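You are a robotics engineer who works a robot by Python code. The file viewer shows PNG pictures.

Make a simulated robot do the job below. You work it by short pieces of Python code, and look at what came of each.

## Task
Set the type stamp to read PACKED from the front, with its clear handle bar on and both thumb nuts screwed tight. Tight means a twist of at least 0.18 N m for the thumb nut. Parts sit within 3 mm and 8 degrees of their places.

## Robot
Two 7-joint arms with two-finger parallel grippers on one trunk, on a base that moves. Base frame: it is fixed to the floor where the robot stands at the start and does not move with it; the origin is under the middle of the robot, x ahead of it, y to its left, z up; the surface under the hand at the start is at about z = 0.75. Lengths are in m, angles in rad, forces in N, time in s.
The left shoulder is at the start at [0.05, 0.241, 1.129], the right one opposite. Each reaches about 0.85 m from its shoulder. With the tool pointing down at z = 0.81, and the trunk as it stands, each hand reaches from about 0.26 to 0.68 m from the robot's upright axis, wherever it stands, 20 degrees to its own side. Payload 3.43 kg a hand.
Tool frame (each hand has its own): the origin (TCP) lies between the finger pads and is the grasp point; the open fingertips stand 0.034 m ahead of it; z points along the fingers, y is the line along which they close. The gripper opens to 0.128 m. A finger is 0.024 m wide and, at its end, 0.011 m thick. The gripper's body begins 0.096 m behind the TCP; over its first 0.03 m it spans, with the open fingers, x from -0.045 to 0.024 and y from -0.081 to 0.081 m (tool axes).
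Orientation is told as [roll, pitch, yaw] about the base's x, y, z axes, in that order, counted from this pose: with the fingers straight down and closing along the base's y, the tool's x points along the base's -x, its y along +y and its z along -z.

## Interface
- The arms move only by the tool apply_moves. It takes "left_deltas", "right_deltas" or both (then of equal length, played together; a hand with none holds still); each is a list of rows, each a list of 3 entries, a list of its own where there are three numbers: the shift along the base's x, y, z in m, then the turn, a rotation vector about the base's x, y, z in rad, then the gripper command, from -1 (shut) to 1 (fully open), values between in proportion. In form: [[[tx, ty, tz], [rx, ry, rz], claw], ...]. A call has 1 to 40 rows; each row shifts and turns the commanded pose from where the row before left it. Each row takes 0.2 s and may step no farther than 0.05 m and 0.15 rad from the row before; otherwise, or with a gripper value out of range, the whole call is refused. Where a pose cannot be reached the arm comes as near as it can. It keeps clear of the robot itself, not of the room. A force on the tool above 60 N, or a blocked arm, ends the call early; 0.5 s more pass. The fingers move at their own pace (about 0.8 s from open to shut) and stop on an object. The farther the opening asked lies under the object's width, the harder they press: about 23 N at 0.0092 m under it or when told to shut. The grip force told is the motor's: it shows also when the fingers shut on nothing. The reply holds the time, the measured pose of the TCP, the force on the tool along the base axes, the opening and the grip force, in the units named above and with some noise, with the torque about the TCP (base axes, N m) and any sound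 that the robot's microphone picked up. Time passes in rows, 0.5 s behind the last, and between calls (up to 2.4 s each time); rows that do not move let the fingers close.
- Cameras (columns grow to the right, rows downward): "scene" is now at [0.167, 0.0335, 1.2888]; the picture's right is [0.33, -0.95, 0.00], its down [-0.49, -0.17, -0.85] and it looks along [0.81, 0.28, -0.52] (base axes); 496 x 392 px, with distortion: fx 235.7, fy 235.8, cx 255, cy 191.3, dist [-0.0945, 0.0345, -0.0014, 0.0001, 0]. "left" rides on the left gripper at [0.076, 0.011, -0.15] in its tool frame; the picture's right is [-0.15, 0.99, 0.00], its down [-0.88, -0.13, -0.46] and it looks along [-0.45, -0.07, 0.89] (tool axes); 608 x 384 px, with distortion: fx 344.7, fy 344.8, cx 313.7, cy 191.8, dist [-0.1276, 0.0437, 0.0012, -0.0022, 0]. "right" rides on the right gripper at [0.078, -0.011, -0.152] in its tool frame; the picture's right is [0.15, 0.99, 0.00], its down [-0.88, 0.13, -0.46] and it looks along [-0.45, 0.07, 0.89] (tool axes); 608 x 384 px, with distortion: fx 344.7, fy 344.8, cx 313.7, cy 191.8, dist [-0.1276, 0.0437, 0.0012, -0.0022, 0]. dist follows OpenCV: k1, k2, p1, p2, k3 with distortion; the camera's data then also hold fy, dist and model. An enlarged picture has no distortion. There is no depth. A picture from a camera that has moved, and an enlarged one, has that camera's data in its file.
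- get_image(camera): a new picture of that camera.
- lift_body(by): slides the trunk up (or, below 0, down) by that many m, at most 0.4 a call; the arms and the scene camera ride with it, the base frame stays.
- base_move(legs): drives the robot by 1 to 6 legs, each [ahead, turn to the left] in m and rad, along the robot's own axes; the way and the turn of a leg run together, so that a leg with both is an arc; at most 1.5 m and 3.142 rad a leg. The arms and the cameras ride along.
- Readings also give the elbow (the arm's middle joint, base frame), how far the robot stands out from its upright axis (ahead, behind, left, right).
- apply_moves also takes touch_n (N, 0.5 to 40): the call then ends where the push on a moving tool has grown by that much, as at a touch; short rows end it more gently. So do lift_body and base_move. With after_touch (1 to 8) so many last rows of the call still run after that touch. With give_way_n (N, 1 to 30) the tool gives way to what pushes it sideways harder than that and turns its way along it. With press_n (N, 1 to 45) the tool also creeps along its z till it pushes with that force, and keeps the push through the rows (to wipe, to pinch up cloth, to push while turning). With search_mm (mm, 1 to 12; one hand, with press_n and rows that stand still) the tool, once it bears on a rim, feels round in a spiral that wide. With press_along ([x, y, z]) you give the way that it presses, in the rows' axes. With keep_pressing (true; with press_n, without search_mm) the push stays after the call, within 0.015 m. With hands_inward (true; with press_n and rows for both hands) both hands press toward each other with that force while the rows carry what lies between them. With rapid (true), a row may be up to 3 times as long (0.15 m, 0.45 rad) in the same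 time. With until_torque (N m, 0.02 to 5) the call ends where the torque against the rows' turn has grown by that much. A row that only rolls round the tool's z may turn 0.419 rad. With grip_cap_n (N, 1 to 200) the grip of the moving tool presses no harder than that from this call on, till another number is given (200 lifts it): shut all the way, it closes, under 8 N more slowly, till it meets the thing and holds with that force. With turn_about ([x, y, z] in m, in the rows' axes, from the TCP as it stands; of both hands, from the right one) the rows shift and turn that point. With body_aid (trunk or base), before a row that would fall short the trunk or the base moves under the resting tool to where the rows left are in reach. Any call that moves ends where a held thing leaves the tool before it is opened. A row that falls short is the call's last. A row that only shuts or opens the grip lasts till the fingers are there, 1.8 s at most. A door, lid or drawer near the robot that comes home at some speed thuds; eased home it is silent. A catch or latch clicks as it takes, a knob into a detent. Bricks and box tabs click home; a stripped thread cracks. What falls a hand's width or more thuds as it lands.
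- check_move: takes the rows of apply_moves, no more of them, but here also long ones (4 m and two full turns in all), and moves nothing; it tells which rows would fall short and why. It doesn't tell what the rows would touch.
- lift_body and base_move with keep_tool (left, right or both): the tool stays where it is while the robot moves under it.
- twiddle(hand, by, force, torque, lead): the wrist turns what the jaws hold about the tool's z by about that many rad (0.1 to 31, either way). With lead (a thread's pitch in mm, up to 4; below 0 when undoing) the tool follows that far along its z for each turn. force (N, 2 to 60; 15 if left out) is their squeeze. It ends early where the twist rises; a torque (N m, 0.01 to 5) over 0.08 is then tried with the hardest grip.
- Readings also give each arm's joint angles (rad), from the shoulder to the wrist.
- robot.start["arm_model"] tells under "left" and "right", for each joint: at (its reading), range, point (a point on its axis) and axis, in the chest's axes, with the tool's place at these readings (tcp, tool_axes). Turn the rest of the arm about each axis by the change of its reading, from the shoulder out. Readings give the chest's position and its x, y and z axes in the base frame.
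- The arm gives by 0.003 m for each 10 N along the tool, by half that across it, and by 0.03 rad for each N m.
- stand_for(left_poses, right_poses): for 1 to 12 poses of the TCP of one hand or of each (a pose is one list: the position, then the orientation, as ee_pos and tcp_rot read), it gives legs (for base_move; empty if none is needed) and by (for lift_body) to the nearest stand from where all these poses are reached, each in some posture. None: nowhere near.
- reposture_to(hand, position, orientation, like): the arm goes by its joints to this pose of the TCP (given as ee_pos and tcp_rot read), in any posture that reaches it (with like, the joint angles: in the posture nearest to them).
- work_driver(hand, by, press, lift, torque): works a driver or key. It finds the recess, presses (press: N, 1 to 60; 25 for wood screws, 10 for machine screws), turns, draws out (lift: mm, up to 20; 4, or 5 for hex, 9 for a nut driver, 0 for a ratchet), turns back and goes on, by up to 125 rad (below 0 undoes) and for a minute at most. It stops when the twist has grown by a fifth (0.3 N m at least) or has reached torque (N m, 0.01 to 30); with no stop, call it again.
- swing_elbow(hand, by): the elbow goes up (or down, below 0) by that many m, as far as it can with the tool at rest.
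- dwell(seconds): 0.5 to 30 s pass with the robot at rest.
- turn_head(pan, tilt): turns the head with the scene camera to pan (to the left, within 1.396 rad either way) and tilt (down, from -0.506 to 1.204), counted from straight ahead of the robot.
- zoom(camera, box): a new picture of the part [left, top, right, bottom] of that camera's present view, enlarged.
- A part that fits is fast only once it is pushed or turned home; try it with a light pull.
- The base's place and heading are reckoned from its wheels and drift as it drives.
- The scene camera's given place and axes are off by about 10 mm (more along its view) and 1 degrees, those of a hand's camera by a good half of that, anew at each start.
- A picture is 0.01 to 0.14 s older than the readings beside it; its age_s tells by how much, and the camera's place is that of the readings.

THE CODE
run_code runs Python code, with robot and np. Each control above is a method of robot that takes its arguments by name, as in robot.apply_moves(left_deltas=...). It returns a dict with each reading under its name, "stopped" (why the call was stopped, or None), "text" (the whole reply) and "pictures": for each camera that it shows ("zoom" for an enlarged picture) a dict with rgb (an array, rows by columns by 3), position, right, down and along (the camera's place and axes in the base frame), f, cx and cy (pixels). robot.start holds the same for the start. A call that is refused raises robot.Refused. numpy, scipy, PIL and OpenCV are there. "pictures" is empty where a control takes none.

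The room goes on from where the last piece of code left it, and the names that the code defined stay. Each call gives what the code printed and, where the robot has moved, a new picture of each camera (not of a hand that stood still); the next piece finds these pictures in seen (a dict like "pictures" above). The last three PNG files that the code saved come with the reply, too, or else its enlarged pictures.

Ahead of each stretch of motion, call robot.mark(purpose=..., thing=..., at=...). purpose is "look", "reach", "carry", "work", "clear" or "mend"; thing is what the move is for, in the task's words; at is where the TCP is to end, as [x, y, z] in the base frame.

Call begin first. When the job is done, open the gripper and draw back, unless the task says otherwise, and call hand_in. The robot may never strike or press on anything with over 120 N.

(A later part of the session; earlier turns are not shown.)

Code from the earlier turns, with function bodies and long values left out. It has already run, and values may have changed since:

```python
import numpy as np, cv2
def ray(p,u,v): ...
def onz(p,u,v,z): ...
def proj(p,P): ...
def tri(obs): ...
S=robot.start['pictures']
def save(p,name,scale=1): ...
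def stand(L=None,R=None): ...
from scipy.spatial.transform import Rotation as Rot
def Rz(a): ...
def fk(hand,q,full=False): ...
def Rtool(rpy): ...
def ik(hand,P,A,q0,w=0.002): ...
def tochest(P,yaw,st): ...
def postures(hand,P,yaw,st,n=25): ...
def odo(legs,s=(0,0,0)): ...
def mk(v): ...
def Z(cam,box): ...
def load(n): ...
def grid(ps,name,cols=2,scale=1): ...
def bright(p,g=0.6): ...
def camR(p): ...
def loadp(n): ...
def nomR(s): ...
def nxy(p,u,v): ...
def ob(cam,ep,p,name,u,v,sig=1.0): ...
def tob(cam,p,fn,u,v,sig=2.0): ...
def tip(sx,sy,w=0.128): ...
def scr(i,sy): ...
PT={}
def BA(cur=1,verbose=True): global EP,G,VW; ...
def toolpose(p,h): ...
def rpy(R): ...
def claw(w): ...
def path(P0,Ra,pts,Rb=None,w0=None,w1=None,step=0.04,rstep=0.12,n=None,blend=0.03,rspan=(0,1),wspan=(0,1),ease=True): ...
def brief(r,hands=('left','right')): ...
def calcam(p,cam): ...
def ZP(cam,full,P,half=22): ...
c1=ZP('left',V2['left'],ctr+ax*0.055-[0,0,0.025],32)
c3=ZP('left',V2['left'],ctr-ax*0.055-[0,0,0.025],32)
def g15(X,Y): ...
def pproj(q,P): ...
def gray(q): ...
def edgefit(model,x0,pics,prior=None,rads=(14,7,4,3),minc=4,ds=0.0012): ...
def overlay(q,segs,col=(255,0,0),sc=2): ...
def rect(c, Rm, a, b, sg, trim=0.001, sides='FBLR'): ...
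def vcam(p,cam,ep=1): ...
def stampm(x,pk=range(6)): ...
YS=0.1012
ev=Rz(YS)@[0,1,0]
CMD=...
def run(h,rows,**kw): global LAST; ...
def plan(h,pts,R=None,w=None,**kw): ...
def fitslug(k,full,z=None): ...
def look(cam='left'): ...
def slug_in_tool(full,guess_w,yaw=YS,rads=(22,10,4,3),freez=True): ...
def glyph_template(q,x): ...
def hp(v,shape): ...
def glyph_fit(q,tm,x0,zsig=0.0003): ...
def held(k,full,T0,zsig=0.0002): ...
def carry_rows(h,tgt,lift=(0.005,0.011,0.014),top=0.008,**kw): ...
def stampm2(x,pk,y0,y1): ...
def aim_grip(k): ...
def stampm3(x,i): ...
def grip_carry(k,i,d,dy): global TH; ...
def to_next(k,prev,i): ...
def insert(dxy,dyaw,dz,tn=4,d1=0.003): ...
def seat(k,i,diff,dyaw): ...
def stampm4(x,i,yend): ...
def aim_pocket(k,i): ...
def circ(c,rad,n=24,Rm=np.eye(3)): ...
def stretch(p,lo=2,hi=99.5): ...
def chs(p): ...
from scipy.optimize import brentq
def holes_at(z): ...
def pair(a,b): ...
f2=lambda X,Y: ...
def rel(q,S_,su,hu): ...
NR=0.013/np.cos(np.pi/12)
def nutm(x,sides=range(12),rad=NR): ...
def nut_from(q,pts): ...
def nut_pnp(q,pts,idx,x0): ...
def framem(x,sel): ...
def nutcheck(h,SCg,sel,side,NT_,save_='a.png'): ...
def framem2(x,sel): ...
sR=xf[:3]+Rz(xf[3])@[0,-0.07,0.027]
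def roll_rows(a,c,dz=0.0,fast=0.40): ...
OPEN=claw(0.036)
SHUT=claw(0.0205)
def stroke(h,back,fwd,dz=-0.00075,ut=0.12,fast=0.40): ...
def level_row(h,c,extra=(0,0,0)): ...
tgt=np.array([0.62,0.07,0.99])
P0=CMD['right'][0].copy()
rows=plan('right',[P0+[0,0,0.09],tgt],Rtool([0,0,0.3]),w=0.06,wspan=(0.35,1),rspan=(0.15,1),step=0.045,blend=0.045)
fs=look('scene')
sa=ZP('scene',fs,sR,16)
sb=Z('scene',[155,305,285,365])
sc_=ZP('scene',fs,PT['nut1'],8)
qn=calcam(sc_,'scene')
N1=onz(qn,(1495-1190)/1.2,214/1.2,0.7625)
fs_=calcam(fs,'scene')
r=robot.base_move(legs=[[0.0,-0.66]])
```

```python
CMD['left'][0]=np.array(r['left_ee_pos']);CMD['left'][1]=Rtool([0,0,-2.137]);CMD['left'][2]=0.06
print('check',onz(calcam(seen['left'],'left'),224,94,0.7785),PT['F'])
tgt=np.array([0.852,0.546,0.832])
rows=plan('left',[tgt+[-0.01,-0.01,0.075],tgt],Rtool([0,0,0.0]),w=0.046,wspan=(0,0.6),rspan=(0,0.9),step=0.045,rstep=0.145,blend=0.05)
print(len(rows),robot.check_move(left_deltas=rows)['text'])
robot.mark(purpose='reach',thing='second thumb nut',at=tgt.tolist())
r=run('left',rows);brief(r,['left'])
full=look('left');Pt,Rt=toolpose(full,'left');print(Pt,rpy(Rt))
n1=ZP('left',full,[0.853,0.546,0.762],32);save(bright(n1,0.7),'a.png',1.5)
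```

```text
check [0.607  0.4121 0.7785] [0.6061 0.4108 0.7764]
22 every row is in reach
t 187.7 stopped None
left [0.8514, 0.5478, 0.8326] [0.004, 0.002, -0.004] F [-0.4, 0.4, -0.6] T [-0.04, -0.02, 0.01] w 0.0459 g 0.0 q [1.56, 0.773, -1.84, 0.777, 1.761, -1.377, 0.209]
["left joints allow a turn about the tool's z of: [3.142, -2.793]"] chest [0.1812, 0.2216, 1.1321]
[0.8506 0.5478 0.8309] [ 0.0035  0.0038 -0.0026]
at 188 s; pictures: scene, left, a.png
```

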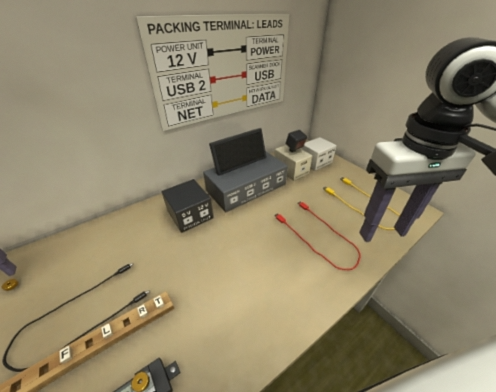

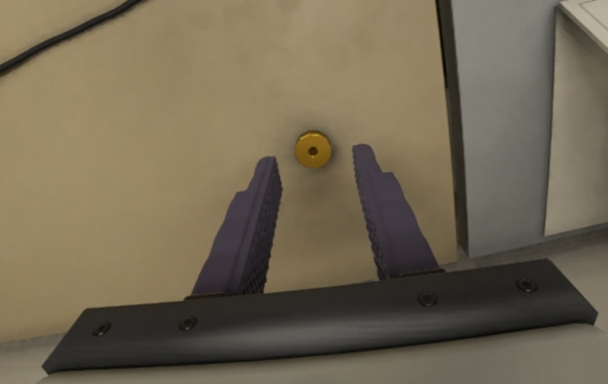

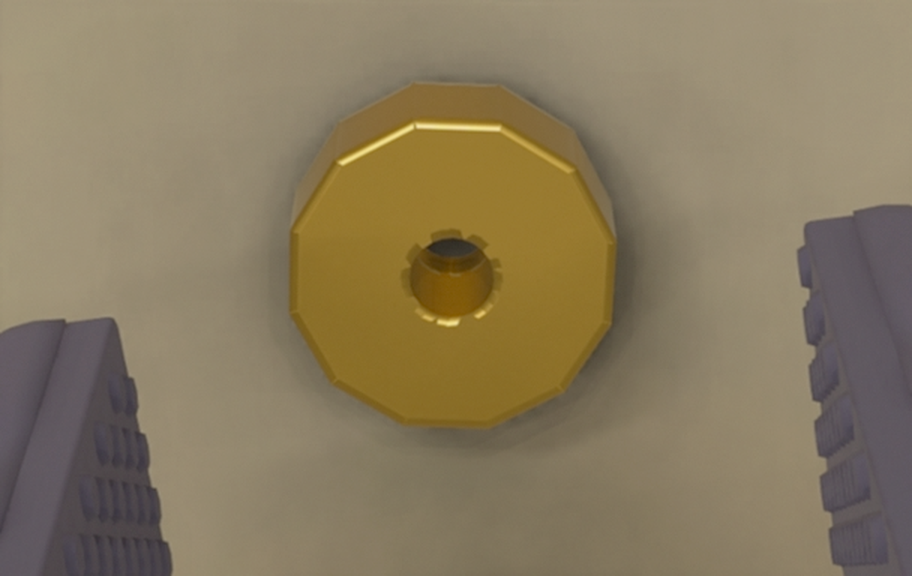

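```python
qn=calcam(n1,'left');top=[(415,120),(502,123),(575,168),(616,242),(612,324),(565,392),(488,430),(402,426),(331,383),(290,312),(290,233),(337,162)]
cn,ph=nut_from(qn,[g15(*t) for t in top]);print(cn,ph)
zc=0.5*(cn[2]+0.7625);assert abs(cn[2]-0.7625)<0.005
cn=np.mean([onz(qn,*g15(*t),zc) for t in top],0);T=Rt.T@(cn-Pt);print(cn,T)
NG=np.array([0,0,0.0262]);d=Rt@(T-NG);tgt=CMD['left'][0]+d
robot.mark(purpose='reach',thing='second thumb nut',at=tgt.tolist())
r=run('left',plan('left',[tgt],n=4)+[[[0,0,0],[0,0,0],-1]]);brief(r,['left'])
full=look('left');Pt,Rt=toolpose(full,'left');print(Rt.T@(cn-Pt))
n3=ZP('left',full,Pt+Rt@NG,34);q=calcam(n3,'left')
grid([overlay(bright(q,0.7),circ(Pt+Rt@NG,NR),sc=1),bright(q,0.7)],'a.png',scale=1.5)
```

```text
[0.852  0.5457 0.7615] 0.07810976331596997
[0.8518 0.5457 0.762 ] [-0.0015 -0.0024  0.0689]
t 189.9 stopped None
left [0.8532, 0.5448, 0.7904] [0.006, 0.002, -0.004] F [-0.3, -0.1, 0.1] T [0.01, 0.03, 0.0] w 0.0259 g 23.1 q [1.463, 0.724, -1.815, 0.691, 1.763, -1.311, 0.176]
["left joints allow a turn about the tool's z of: [3.142, -2.793]"] chest [0.1813, 0.2216, 1.1321]
[-0.0004 -0.0002  0.0277]
at 190 s; pictures: scene, left, a.png
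```

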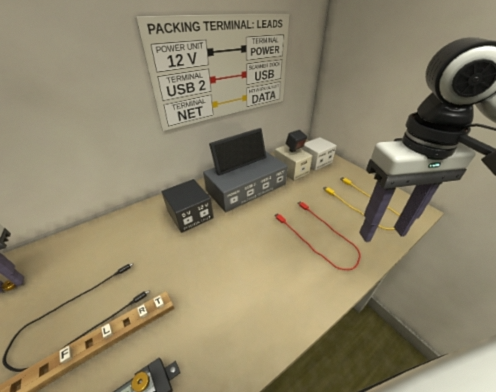

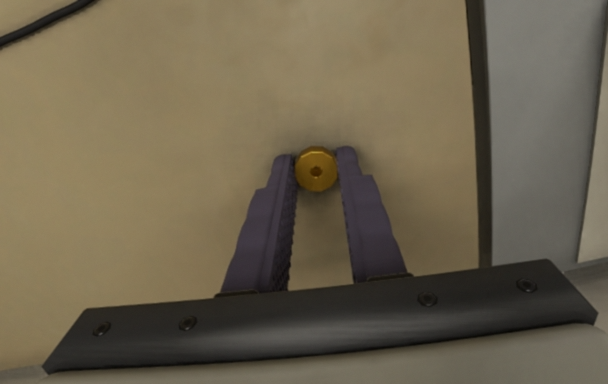

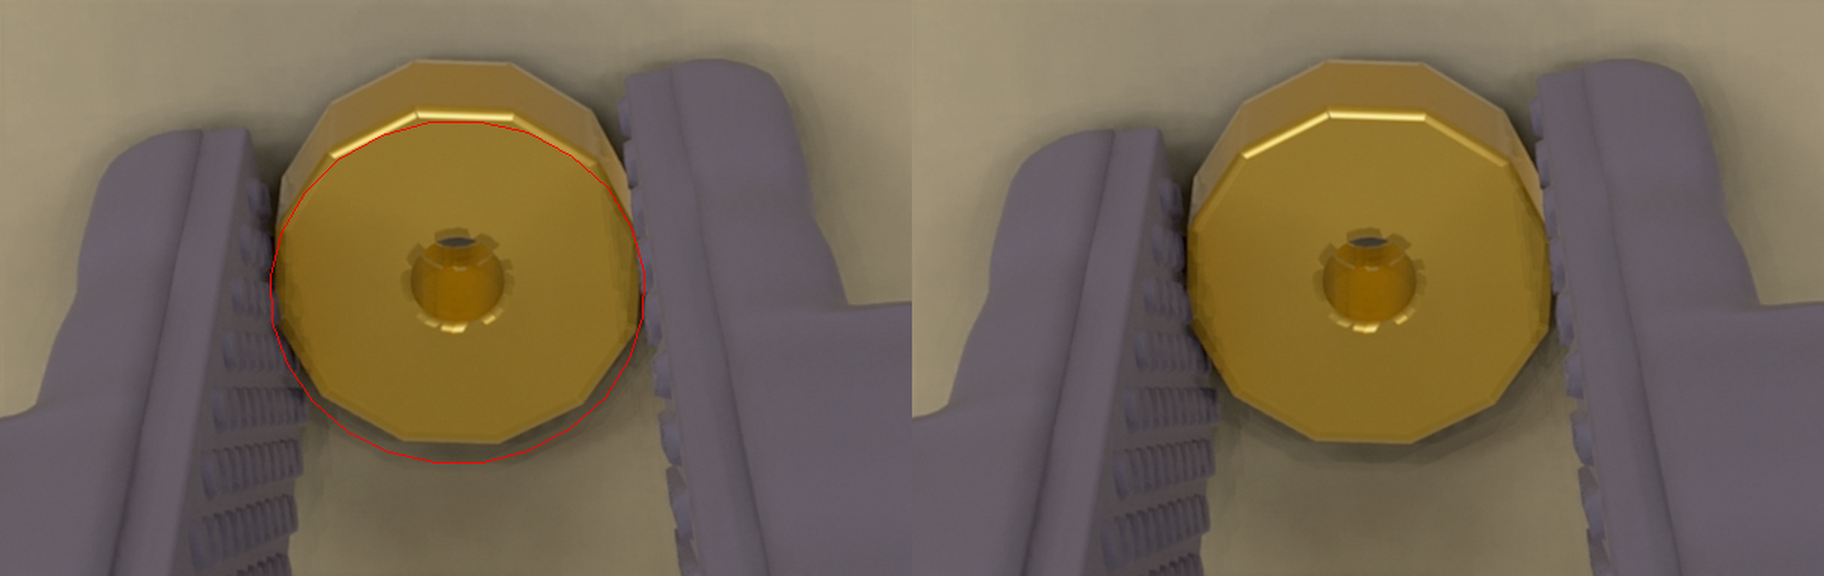

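```python
pts=[g15(*t) for t in [(1328,111),(1426,114),(1508,162),(1495,403),(1413,444),(1317,440),(1234,396),(1243,154)]]
v0=onz(q,*pts[0],cn[2])-cn;v1=onz(q,*pts[1],cn[2])-cn;sg=int(np.sign(np.cross(v0,v1)[2]))
x,e=nut_pnp(q,pts,sg*np.array([0,1,2,5,6,7,8,11]),np.r_[cn,np.arctan2(v0[1],v0[0])]);NTL=Rt.T@(x[:3]-Pt);print(x,e,NTL)
P0=CMD['left'][0].copy();tgt=np.array([0.58,0.46,0.89])
rows=plan('left',[P0+[-0.004,0,0.08],tgt],Rtool([0,0,1.1]),rspan=(0.15,1),step=0.045,rstep=0.14,blend=0.05)
t=robot.check_move(left_deltas=rows)['text'];print(len(rows),t);assert 'every row' in t
robot.mark(purpose='carry',thing='second thumb nut',at=tgt.tolist())
r=run('left',rows);brief(r,['left'])
r=robot.base_move(legs=[[0.0,0.62]],keep_tool='left');LAST=r;brief(r);print(r['robot x, y, heading'])
```

```text
[ 0.8511  0.546   0.7613 -3.0579] 0.778337549735412 [0.0003 0.0001 0.0284]
13 every row is in reach
t 193.0 stopped None
left [0.5786, 0.4622, 0.8915] [0.002, 0.001, 1.099] F [-0.1, 0.7, -0.4] T [0.01, -0.04, 0.03] w 0.0259 g 22.4 q [1.834, 1.381, -1.861, 2.262, 1.592, -1.517, 2.203]
["left joints allow a turn about the tool's z of: [5.061, -0.698]"] chest [0.1814, 0.2212, 1.1273]
t 198.6 stopped None
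left [0.5811, 0.4604, 0.8908] [0.007, 0.0, 1.099] F [-0.6, 0.3, -1.1] T [0.0, 0.02, 0.02] w 0.0259 g 23.0 q [1.733, 0.391, -1.785, 1.637, 1.714, -1.417, 1.93]
right [0.6149, 0.0493, 0.991] [-0.006, 0.005, 0.244] F [-0.2, 0.0, 0.2] T [0.03, 0.0, -0.02] w 0.0603 g 0.1 q [1.447, 1.288, -1.065, 2.189, 1.775, -1.913, 1.068]
[] chest [0.1814, 0.2211, 1.1271]
[0.1799, 0.2249, 0.382]
at 199 s; pictures: scene, right, left
```

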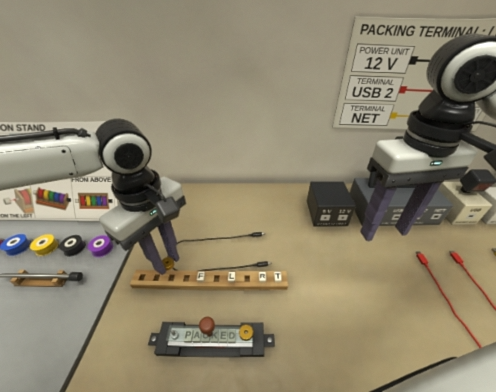

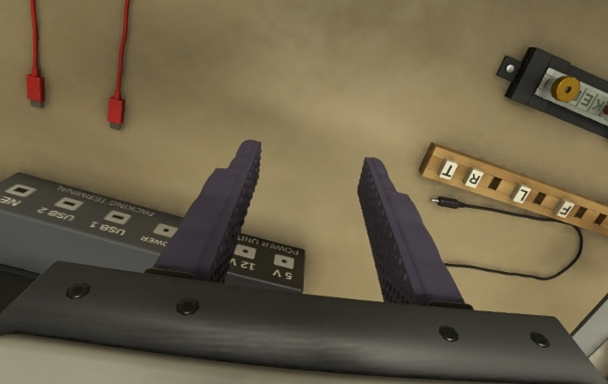

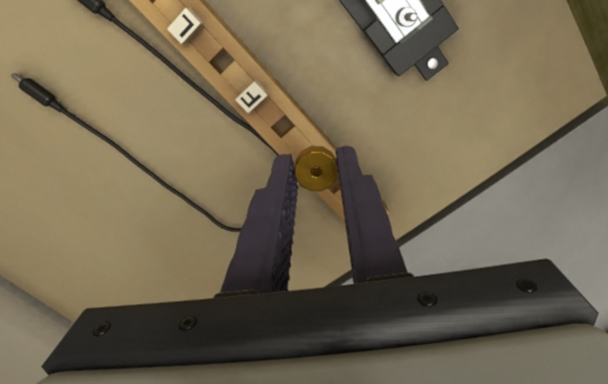

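```python
full=seen['left'];Pt,Rt=toolpose(full,'left');print(Pt,rpy(Rt))
z1=Z('left',[365,0,455,57]);q=calcam(z1,'left');save(z1,'b.png')
sL=onz(calcam(full,'left'),410,19,0.7965);print(sL,onz(calcam(full,'left'),433,63,0.7555))
CMD['left'][0]=0.5*(Pt+np.array(r['left_ee_pos']));CMD['left'][1]=Rtool(0.5*(rpy(Rt)+np.array(r['left_tcp_rot'])))
Rp=Rtool([0,0,1.1]);tgt=np.array([0.4735,0.4305,0.7965+0.021])-Rp@NTL
assert np.linalg.norm(sL[:2]-tgt[:2])<0.008
rows=plan('left',[tgt+[0.012,0.004,0.035],tgt],Rp,step=0.035,blend=0.03)
t=robot.check_move(left_deltas=rows)['text'];print(len(rows),t);assert 'every row' in t
robot.mark(purpose='carry',thing='second thumb nut',at=tgt.tolist())
r=run('left',rows);brief(r,['left'])
```

```text
[0.5807 0.4604 0.8901] [ 0.0067 -0.0009  1.101 ]
[0.477  0.4269 0.7965] [0.4687 0.4739 0.7555]
5 every row is in reach
t 200.0 stopped None
left [0.4712, 0.4327, 0.8455] [-0.002, 0.004, 1.099] F [-0.4, 0.8, -1.0] T [0.0, 0.01, -0.02] w 0.0259 g 23.2 q [1.691, 0.517, -1.857, 2.093, 1.552, -1.319, 2.278]
["left joints allow a turn about the tool's z of: [5.236, -0.698]"] chest [0.1796, 0.221, 1.128]
at 200 s; pictures: scene, left, b.png
```

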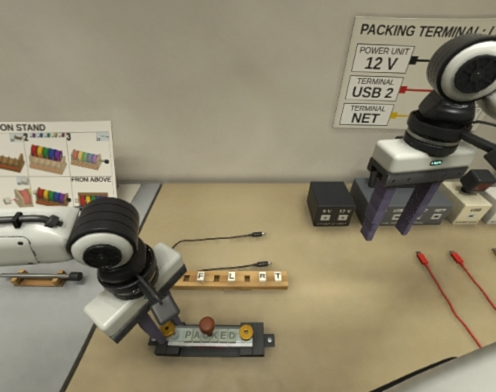

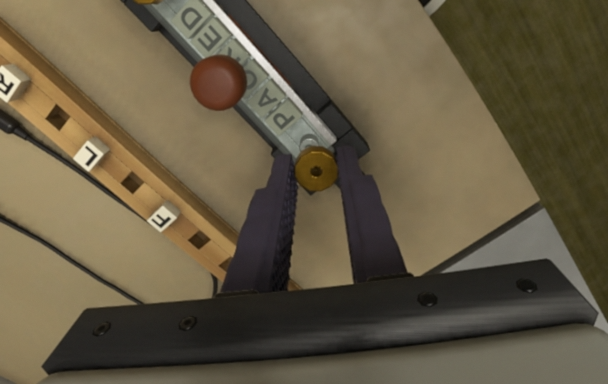

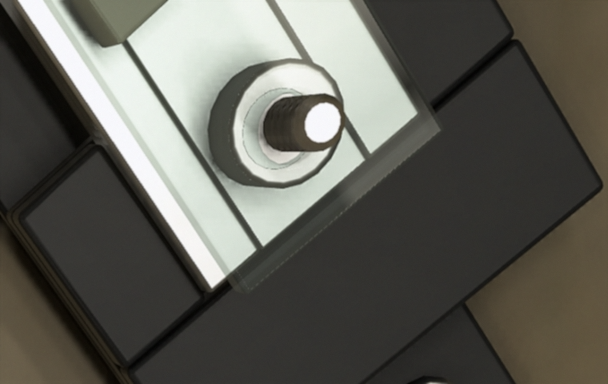

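```python
full=seen['left'];Pt,Rt=toolpose(full,'left');print(Pt,rpy(Rt))
SC3=np.array([0.4835,0.3575,0.7695])
def framem3(x):
    c=x[:3];Rm=Rz(x[3]);P=lambda a,b:c+Rm@[a,b,0];o=[]
    o.append((P(-0.0157,-0.05),P(-0.0157,-0.032),1,c));o.append((P(-0.0157,0.03),P(-0.0157,0.079),1,c));o.append((P(-0.0145,0.0815),P(-0.010,0.0815),1,c))
    return o
m1=ZP('left',full,SC3+ev*0.066,36);m2=ZP('left',full,SC3-ev*0.04,36);m3=ZP('left',full,Pt+Rt@NTL,32)
q1_,q2_,q3=[calcam(m,'left') for m in (m1,m2,m3)]
xg=np.r_[SC3,YS];ex=lambda x:circ(x[:3]+Rz(x[3])@[0,0.07,0],0.007)+circ(x[:3]+Rz(x[3])@[0,0.07,0.011],0.007)
grid([overlay(bright(q1_,0.7),framem3(xg)+ex(xg),sc=1),overlay(bright(q2_,0.7),framem3(xg),sc=1),bright(q1_,0.7),overlay(bright(q3,0.6),circ(Pt+Rt@NTL,NR),sc=1)],'a.png',scale=1.5)
```

```text
[0.4715 0.4335 0.8425] [-0.001   0.0035  1.1002]
at 200 s; pictures: a.png
```

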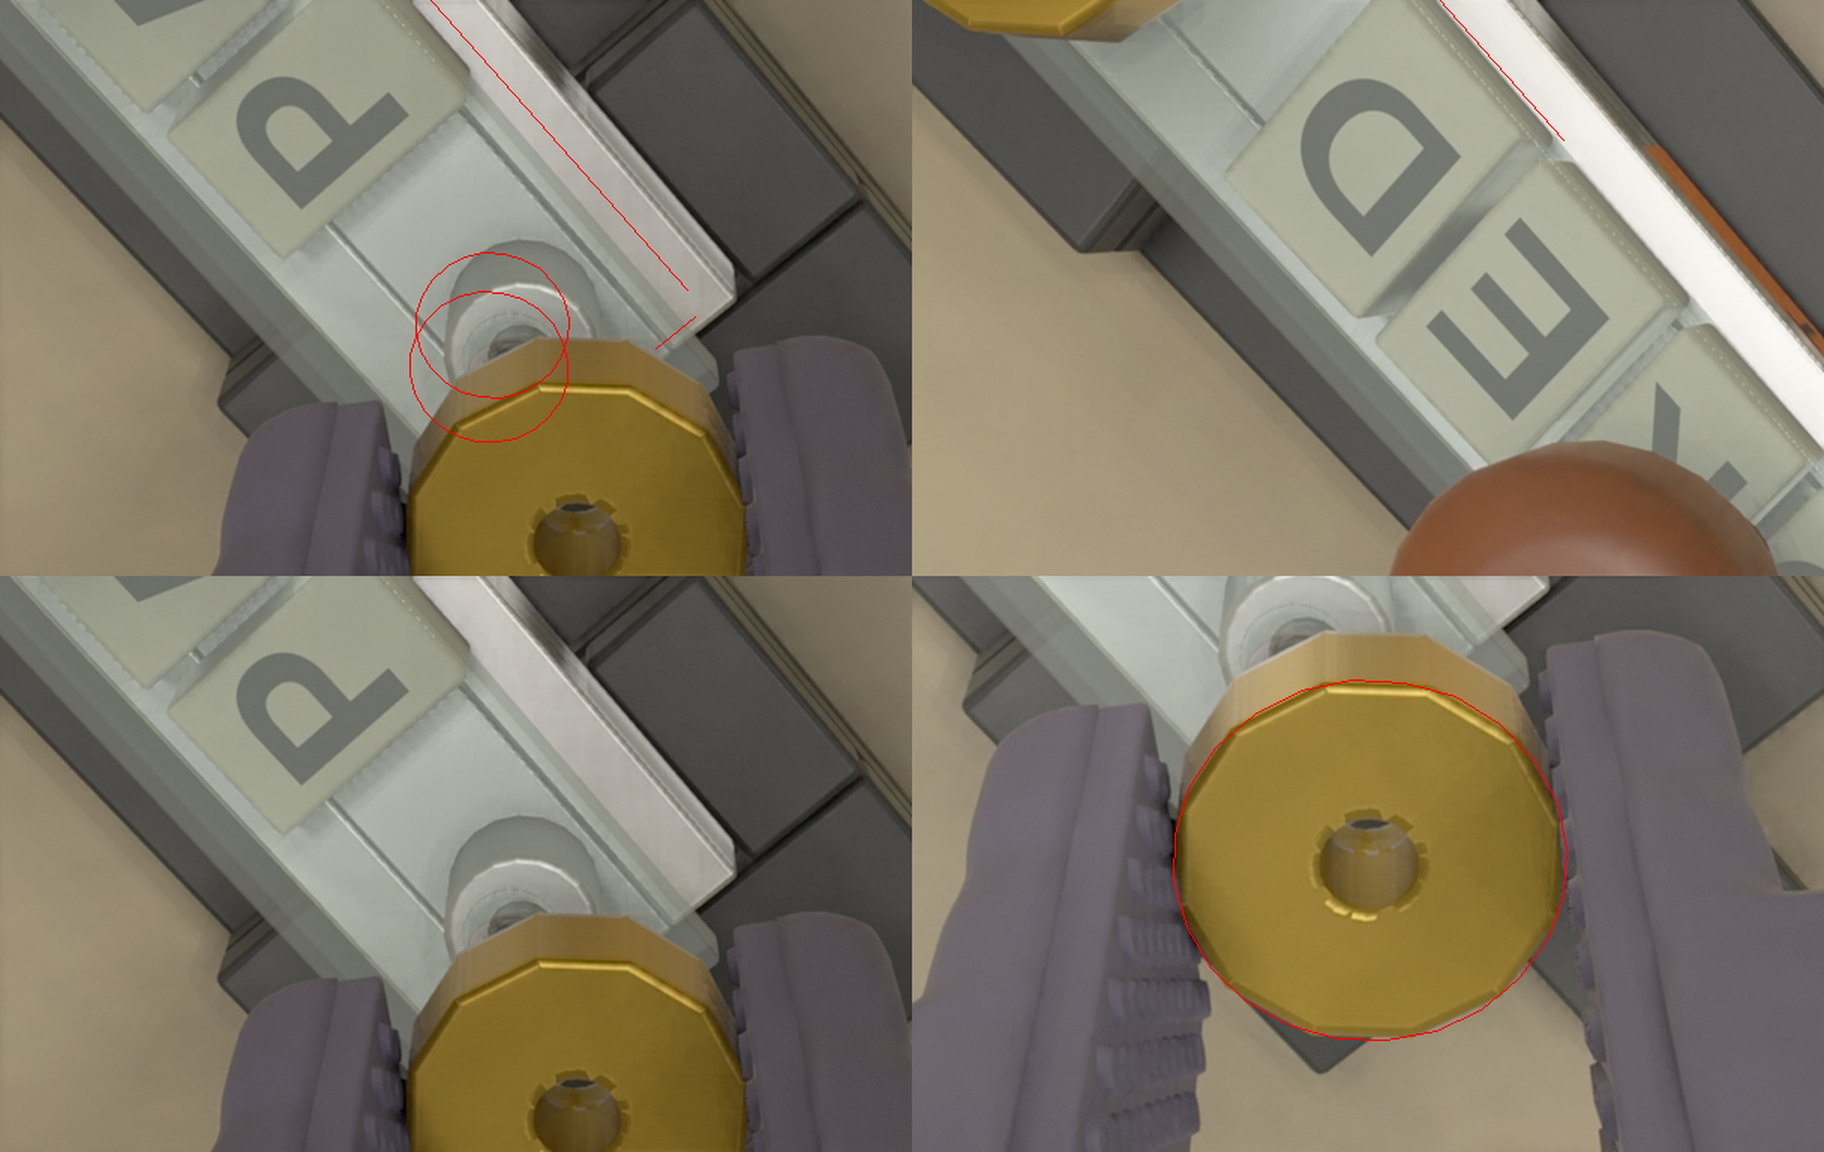

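```python
qc1,qc3=calcam(c1,'left'),calcam(c3,'left')
# scale from the first close view: stud tips are 0.14 m apart
zs0=brentq(lambda z:np.linalg.norm(onz(qc1,*g15(386,253),z)-onz(qc3,*g15(453,1073),z))-0.14,0.7,0.85);print(zs0)
for dzb in [0.031,0.032]:
    zb0=zs0-dzb;B1=onz(qc1,*g15(692,250),zb0);B2=onz(qc3,*g15(676,845),zb0);L0=np.linalg.norm(B1-B2)
    zb1=brentq(lambda z:np.linalg.norm(onz(q1_,*g15(220,403),z)-onz(q2_,*g15(1083,250),z))-L0,0.7,0.85);print(L0,zb1+dzb-0.027)
def collarm(x):
    o=[];c=x[:3]+Rz(x[3])@[0,0.07,0]
    for k in range(24):
        a,b=k*np.pi/12,(k+1)*np.pi/12
        if np.cos((a+b)/2-(1.1+np.pi))>0.55: o.append((c+0.007*np.array([np.cos(a),np.sin(a),0]),c+0.007*np.array([np.cos(b),np.sin(b),0]),-1,c))
    return o
for z in [0.767,0.7695]:
    x0=np.r_[0.4802,0.3580,z,YS]
    xf,info=edgefit(lambda x:framem3(x)+collarm(x),x0,[q1_,q2_],prior=np.array([1,1,1e-5,1]),rads=(12,6,4,3));sL=xf[:3]+Rz(xf[3])@[0,0.07,0.027];print(xf,info,sL-(Pt+Rt@NTL))
grid([overlay(bright(q1_,0.7),framem3(xf)+ex(xf),sc=1),overlay(bright(q2_,0.7),framem3(xf),sc=1)],'a.png',scale=1.5)
```

```text
0.7941221534116057
0.1150745191567802 0.770009329293359
0.11537860654732995 0.7703757965626638
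[0.4794 0.3587 0.767  0.1066] {'n': 49, 'inl': 0.67, 'med': 0.85} [ 0.0007 -0.0049 -0.0202]
[0.479  0.358  0.7695 0.1065] {'n': 48, 'inl': 0.62, 'med': 0.85} [ 0.0003 -0.0056 -0.0177]
at 200 s; pictures: a.png
```

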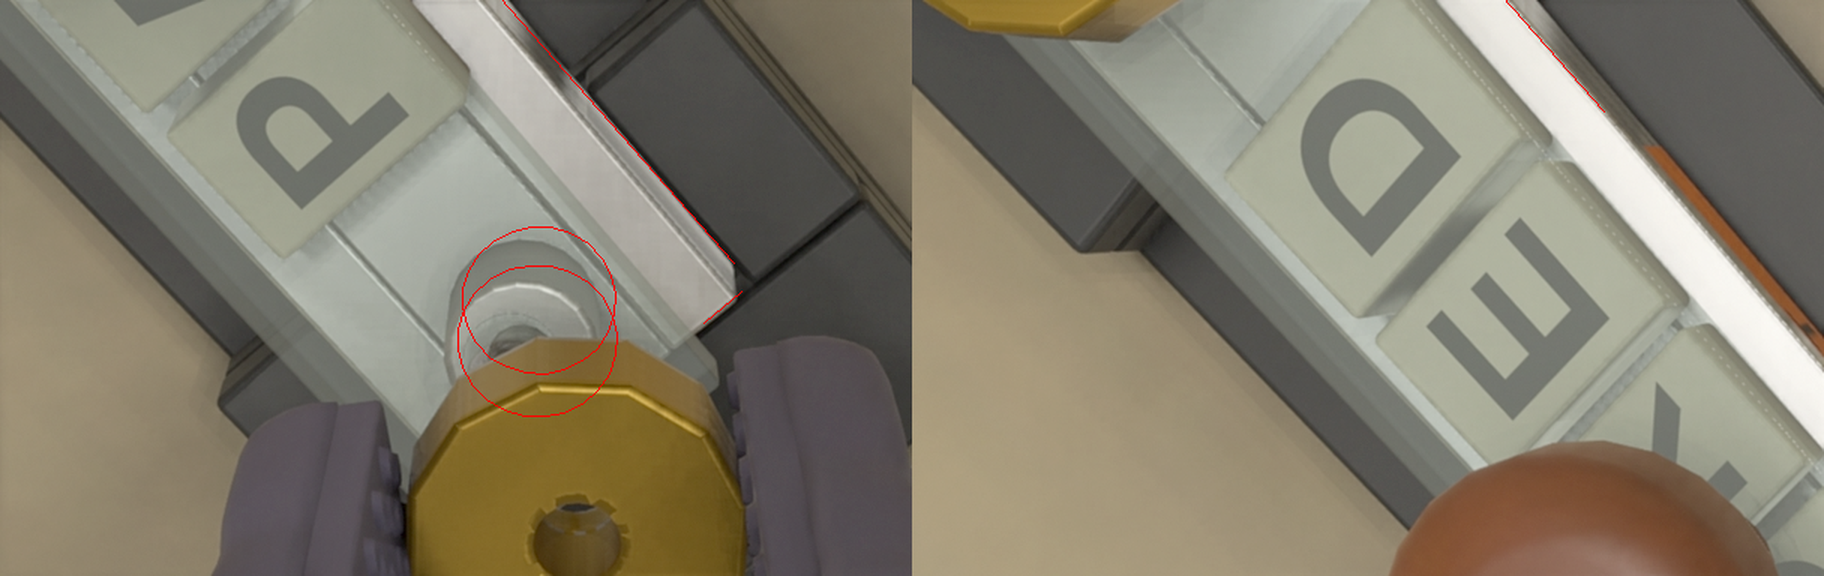

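```python
def arc(c,rad,sg,lim=0.3):
    o=[]
    for k in range(24):
        a,b=k*np.pi/12,(k+1)*np.pi/12
        if np.cos((a+b)/2-(1.1+np.pi))>lim: o.append((c+rad*np.array([np.cos(a),np.sin(a),0]),c+rad*np.array([np.cos(b),np.sin(b),0]),sg,c))
    return o
for z in [0.768,0.7695]:
    c0=onz(q1_,*g15(524,313),z)
    xc,info=edgefit(lambda x:arc(np.r_[x[:2],z],x[2],-1),[*c0[:2],0.007],[q1_],prior=np.array([1,1,0.0001]),rads=(5,3),minc=2,ds=0.0005)
    print(z,xc,info,np.r_[xc[:2],z+0.027]-(Pt+Rt@NTL), onz(q1_,*g15(521,357),z+0.011)-(Pt+Rt@NTL))
cb=np.r_[xc[:2],z];xg=np.r_[cb-ev*0.07,YS]
save(overlay(bright(q1_,0.7),framem3(xg)+ex(xg)+circ(cb+[0,0,0.011],0.003),sc=2),'a.png')
```

```text
0.768 [0.4736 0.428  0.007 ] {'n': 30, 'inl': 1.0, 'med': 0.16} [ 0.0024 -0.0052 -0.0192] [ 0.0026 -0.0049 -0.0352]
0.7695 [0.4733 0.4277 0.0069] {'n': 30, 'inl': 1.0, 'med': 0.18} [ 0.0021 -0.0056 -0.0177] [ 0.0023 -0.0054 -0.0337]
at 200 s; pictures: a.png
```

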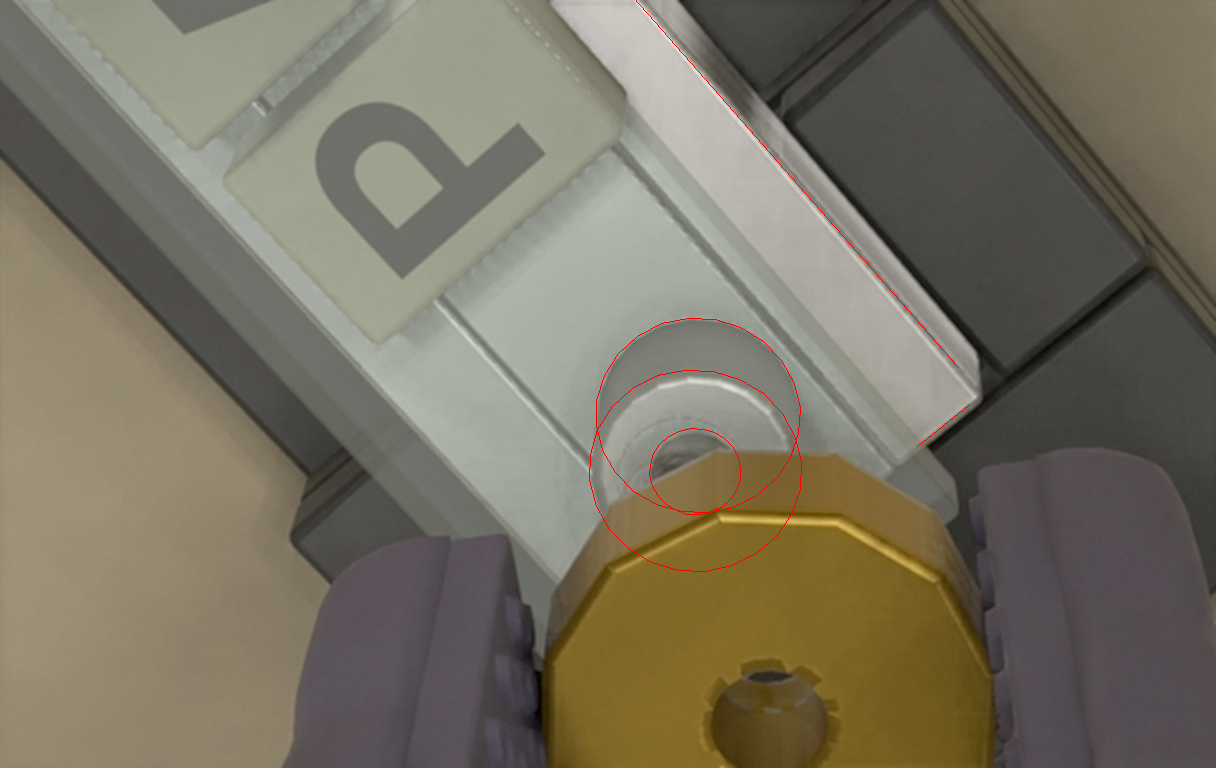

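```python
row=level_row('left',-1,(0.0021,-0.0052,-0.001))
robot.mark(purpose='carry',thing='second thumb nut',at=(CMD['left'][0]+[0.0021,-0.0052,-0.012]).tolist())
r=run('left',[row]);brief(r,['left'])
def stud_off(guess):
    full=look('left');Pt,Rt=toolpose(full,'left');q1_=calcam(ZP('left',full,guess+ev*(-0.004),36),'left');q2_=calcam(ZP('left',full,guess-ev*0.11,36),'left')
    z=guess[2]
    xc,info=edgefit(lambda x:arc(np.r_[x[:2],z],0.00695,-1,0.55),guess[:2],[q1_],rads=(10,5,3),minc=2,ds=0.0005)
    cb=np.r_[xc,z];off=cb+[0,0,0.027]-(Pt+Rt@NTL);print(Pt,rpy(Rt),cb,info,'stud-nut',off)
    xg=np.r_[cb-ev*0.07,YS];save(overlay(bright(q1_,0.7),framem3(xg)+ex(xg)+circ(Pt+Rt@NTL,NR),sc=2),'a.png');return off
off=stud_off(np.array([0.4734,0.4278,0.7692]))
```

```text
level [ 0.004  -0.0004  0.    ] [ 0.0021 -0.0053 -0.001 ]
t 200.6 stopped None
left [0.4761, 0.4266, 0.8436] [0.005, -0.004, 1.1] F [-0.7, -0.3, 0.2] T [0.01, -0.02, 0.0] w 0.0259 g 23.1 q [1.688, 0.485, -1.855, 2.075, 1.552, -1.326, 2.292]
["left joints allow a turn about the tool's z of: [5.236, -0.698]"] chest [0.1797, 0.2207, 1.128]
[0.4744 0.4272 0.8433] [ 0.0038 -0.0032  1.1007] [0.4736 0.4278 0.7692] {'n': 24, 'inl': 1.0, 'med': 0.12} stud-nut [-0.0006  0.0007 -0.0187]
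at 201 s; pictures: scene, left, a.png
```

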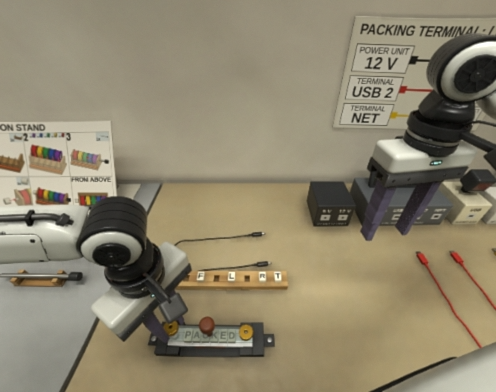

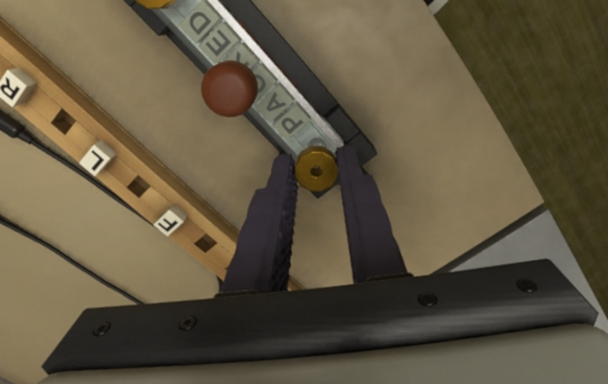

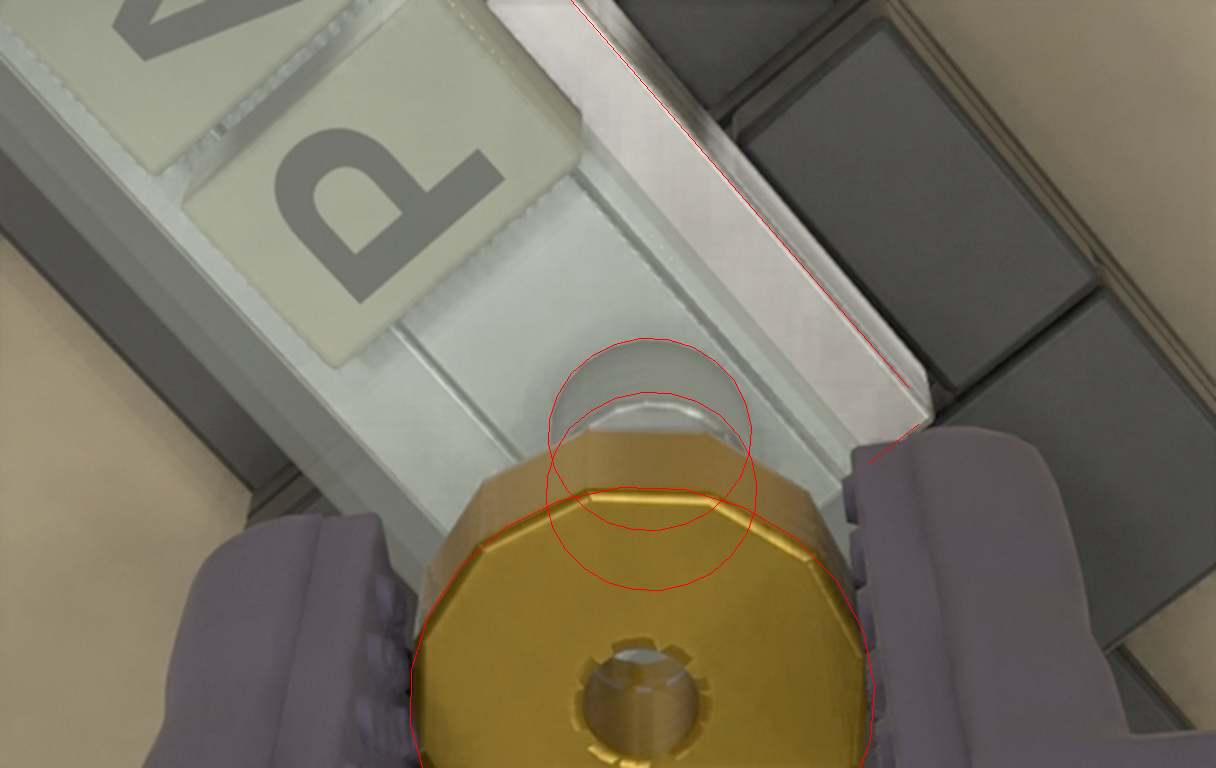

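```python
P0=CMD['left'][0].copy();R_=CMD['left'][1].copy();dxy=np.array([-0.0004,0.0006]);rv=[-0.002,0.0003,0]
rows=[[[*dxy,-0.0015],rv,-1]]+[[[0,0,-0.0025],[0,0,0],-1]]*5
r=run('left',rows,touch_n=3);brief(r,['left'])
if r['stopped']: CMD['left'][0][:2]=P0[:2]+dxy;CMD['left'][1]=Rot.from_rotvec(rv).as_matrix()@R_
off=stud_off(np.array([0.4734,0.4278,0.7692]))
```

```text
t 202.1 stopped stopped in row 5 (left hand): the force on the tool changed by as much as was asked; the commanded pose now lies on the row's line, as far along as the tool got
left [0.4761, 0.4259, 0.8372] [0.004, -0.004, 1.1] F [-0.8, 0.2, 0.2] T [0.02, -0.02, 0.0] w 0.0259 g 22.6 q [1.672, 0.482, -1.864, 2.072, 1.532, -1.316, 2.295]
["left joints allow a turn about the tool's z of: [5.236, -0.698]", "stopped in row 5 (left hand): the force on the tool changed by as much as was asked; the commanded pose now lies on the row's line, as far along as the tool got"] chest [0.1796, 0.2209, 1.128]
[0.474  0.4267 0.8365] [ 0.0037 -0.0025  1.1018] [0.4733 0.4276 0.7692] {'n': 24, 'inl': 1.0, 'med': 0.21} stud-nut [-0.0005  0.001  -0.0119]
at 202 s; pictures: scene, left, a.png
```

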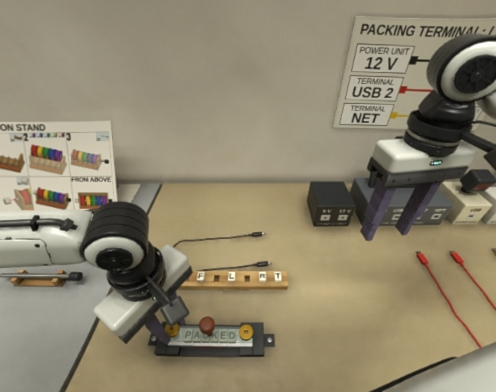

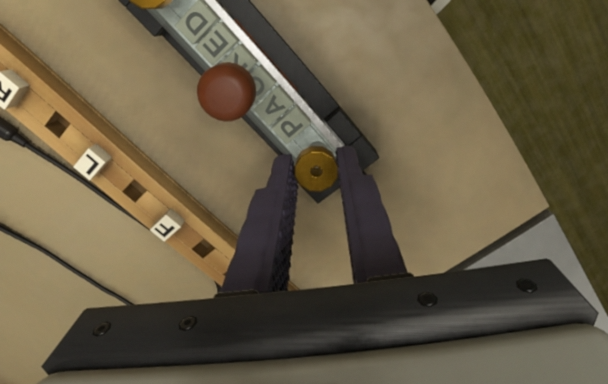

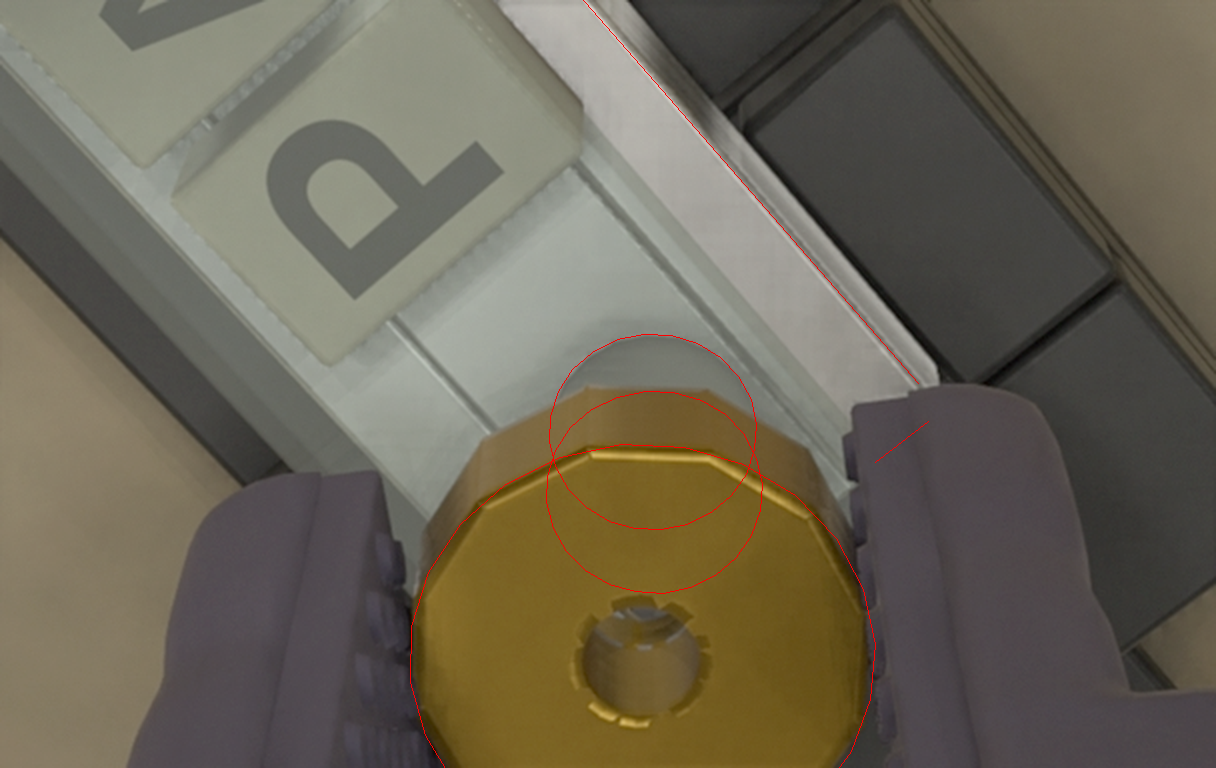

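```python
robot.mark(purpose='work',thing='second thumb nut',at=(CMD['left'][0]+[-0.0005,0.001,-0.006]).tolist())
rows=[[[-0.0006,0.001,0],[0,0,0],-1]]+[[[0,0,0],[0,0,0],-1]]*2+[[[0,0,0],[0,0,-a],-1] for a in [0.12,0.25]+[0.35]*12+[0.14]]
print(robot.check_move(left_deltas=rows)['text'])
r=run('left',rows,press_n=3);brief(r,['left'])
full=look('left');Pt,Rt=toolpose(full,'left');print(Pt,rpy(Rt))
q3=calcam(ZP('left',full,Pt+Rt@NTL,36),'left');fs=look('scene');s3=ZP('scene',fs,[0.4735,0.428,0.8],14)
grid([overlay(bright(q3,0.5),circ(Pt+Rt@NTL,NR),sc=1),bright(s3,0.6)],'a.png',scale=1.5)
```

```text
every row is in reach
t 206.2 stopped None
left [0.4741, 0.4278, 0.8294] [-0.004, -0.007, 2.667] F [-1.5, 3.0, 3.7] T [0.0, 0.05, 0.01] w 0.026 g 22.7 q [1.632, 0.489, -1.845, 2.066, 1.503, -1.337, -2.423]
["left joints allow a turn about the tool's z of: [0.524, -5.411]"] chest [0.1793, 0.2211, 1.1281]
[0.4744 0.4273 0.8302] [-0.0042 -0.0072  2.6708]
at 206 s; pictures: scene, left, a.png
```

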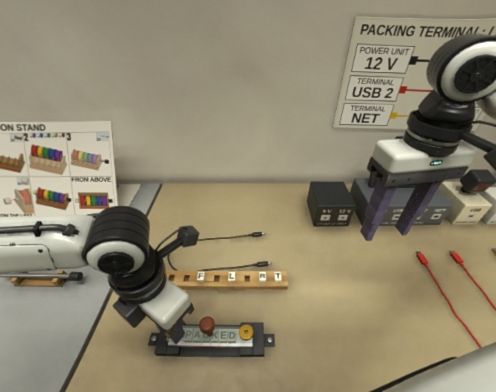

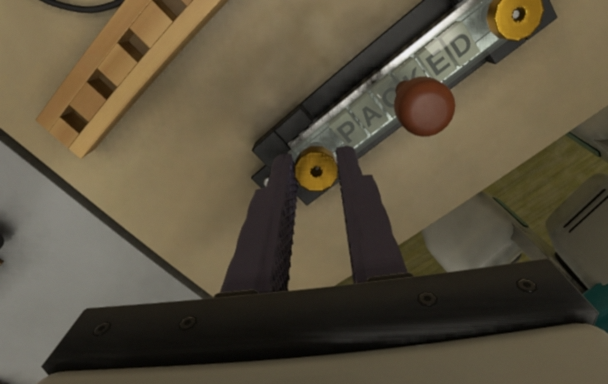

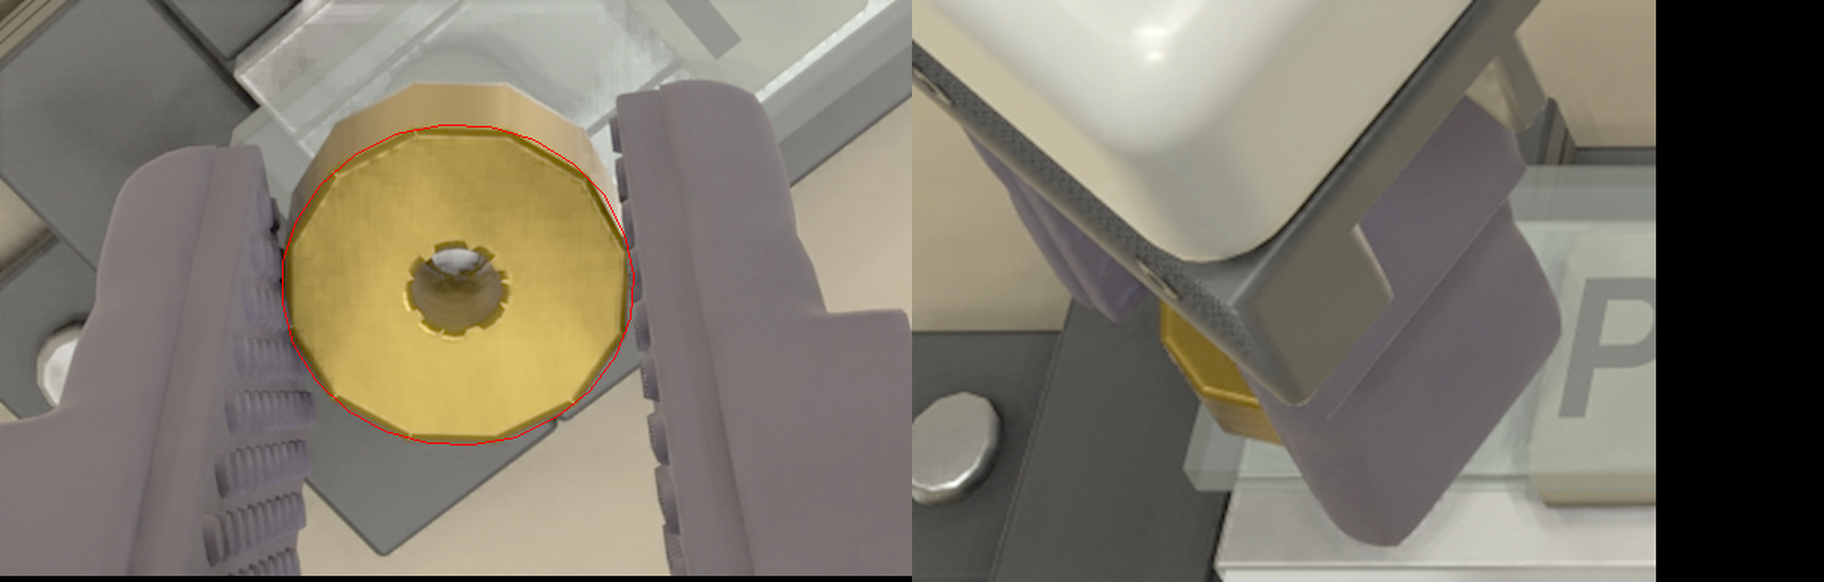

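```python
def stroke(h,back,fwd,sh=(0,0,-0.00075),ut=0.16,fast=0.40):
    rows=roll_rows(back,OPEN);rows[0][0]=[float(a) for a in sh]
    r=run(h,[[[0,0,0],[0,0,0],OPEN]]+rows+[[[0,0,0],[0,0,0],SHUT]]);assert r['stopped'] is None
    print('shut',r[h+'_ee_pos'],r[h+'_tcp_rot'],r[h+'_wrist_force'],r[h+'_ft_torque'],r[h+'_width'],r[h+'_gripper_force'])
    r=run(h,roll_rows(-fwd,SHUT,fast=fast),until_torque=ut)
    print('turned',r['time'],r[h+'_ee_pos'],r[h+'_tcp_rot'],r[h+'_wrist_force'],r[h+'_ft_torque'],r[h+'_width'],r[h+'_joint angles'],r['stopped'])
    return r
r=stroke('left',4.32,4.32,sh=(-0.0003,0.0005,-0.0008))
if r['stopped'] is None: r=stroke('left',4.712,4.712)
full=look('left');Pt,Rt=toolpose(full,'left')
q3=calcam(ZP('left',full,Pt+Rt@NTL,36),'left');save(overlay(bright(q3,0.5),circ(Pt+Rt@NTL,NR),sc=1),'a.png',1.5)
```

```text
shut [0.4745, 0.4279, 0.8302] [0.005, -0.003, 0.706] [0.1, 0.7, -0.1] [0.01, 0.0, 0.0] 0.0251 11.4
turned 213.9 [0.475, 0.4264, 0.8299] [0.001, 0.001, 2.672] [0.3, -0.6, -0.1] [-0.01, 0.02, 0.01] 0.025 [1.62, 0.499, -1.84, 2.073, 1.487, -1.335, -2.419] None
shut [0.4742, 0.4283, 0.8274] [0.005, -0.003, 1.106] [-0.4, -0.4, 0.2] [0.04, -0.02, 0.02] 0.025 11.4
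turned 221.6 [0.4747, 0.4278, 0.8282] [0.002, -0.008, 2.67] [-2.1, 0.5, -0.2] [-0.03, 0.11, 0.03] 0.025 [1.62, 0.489, -1.854, 2.058, 1.494, -1.325, -2.428] None
at 222 s; pictures: scene, a.png
```

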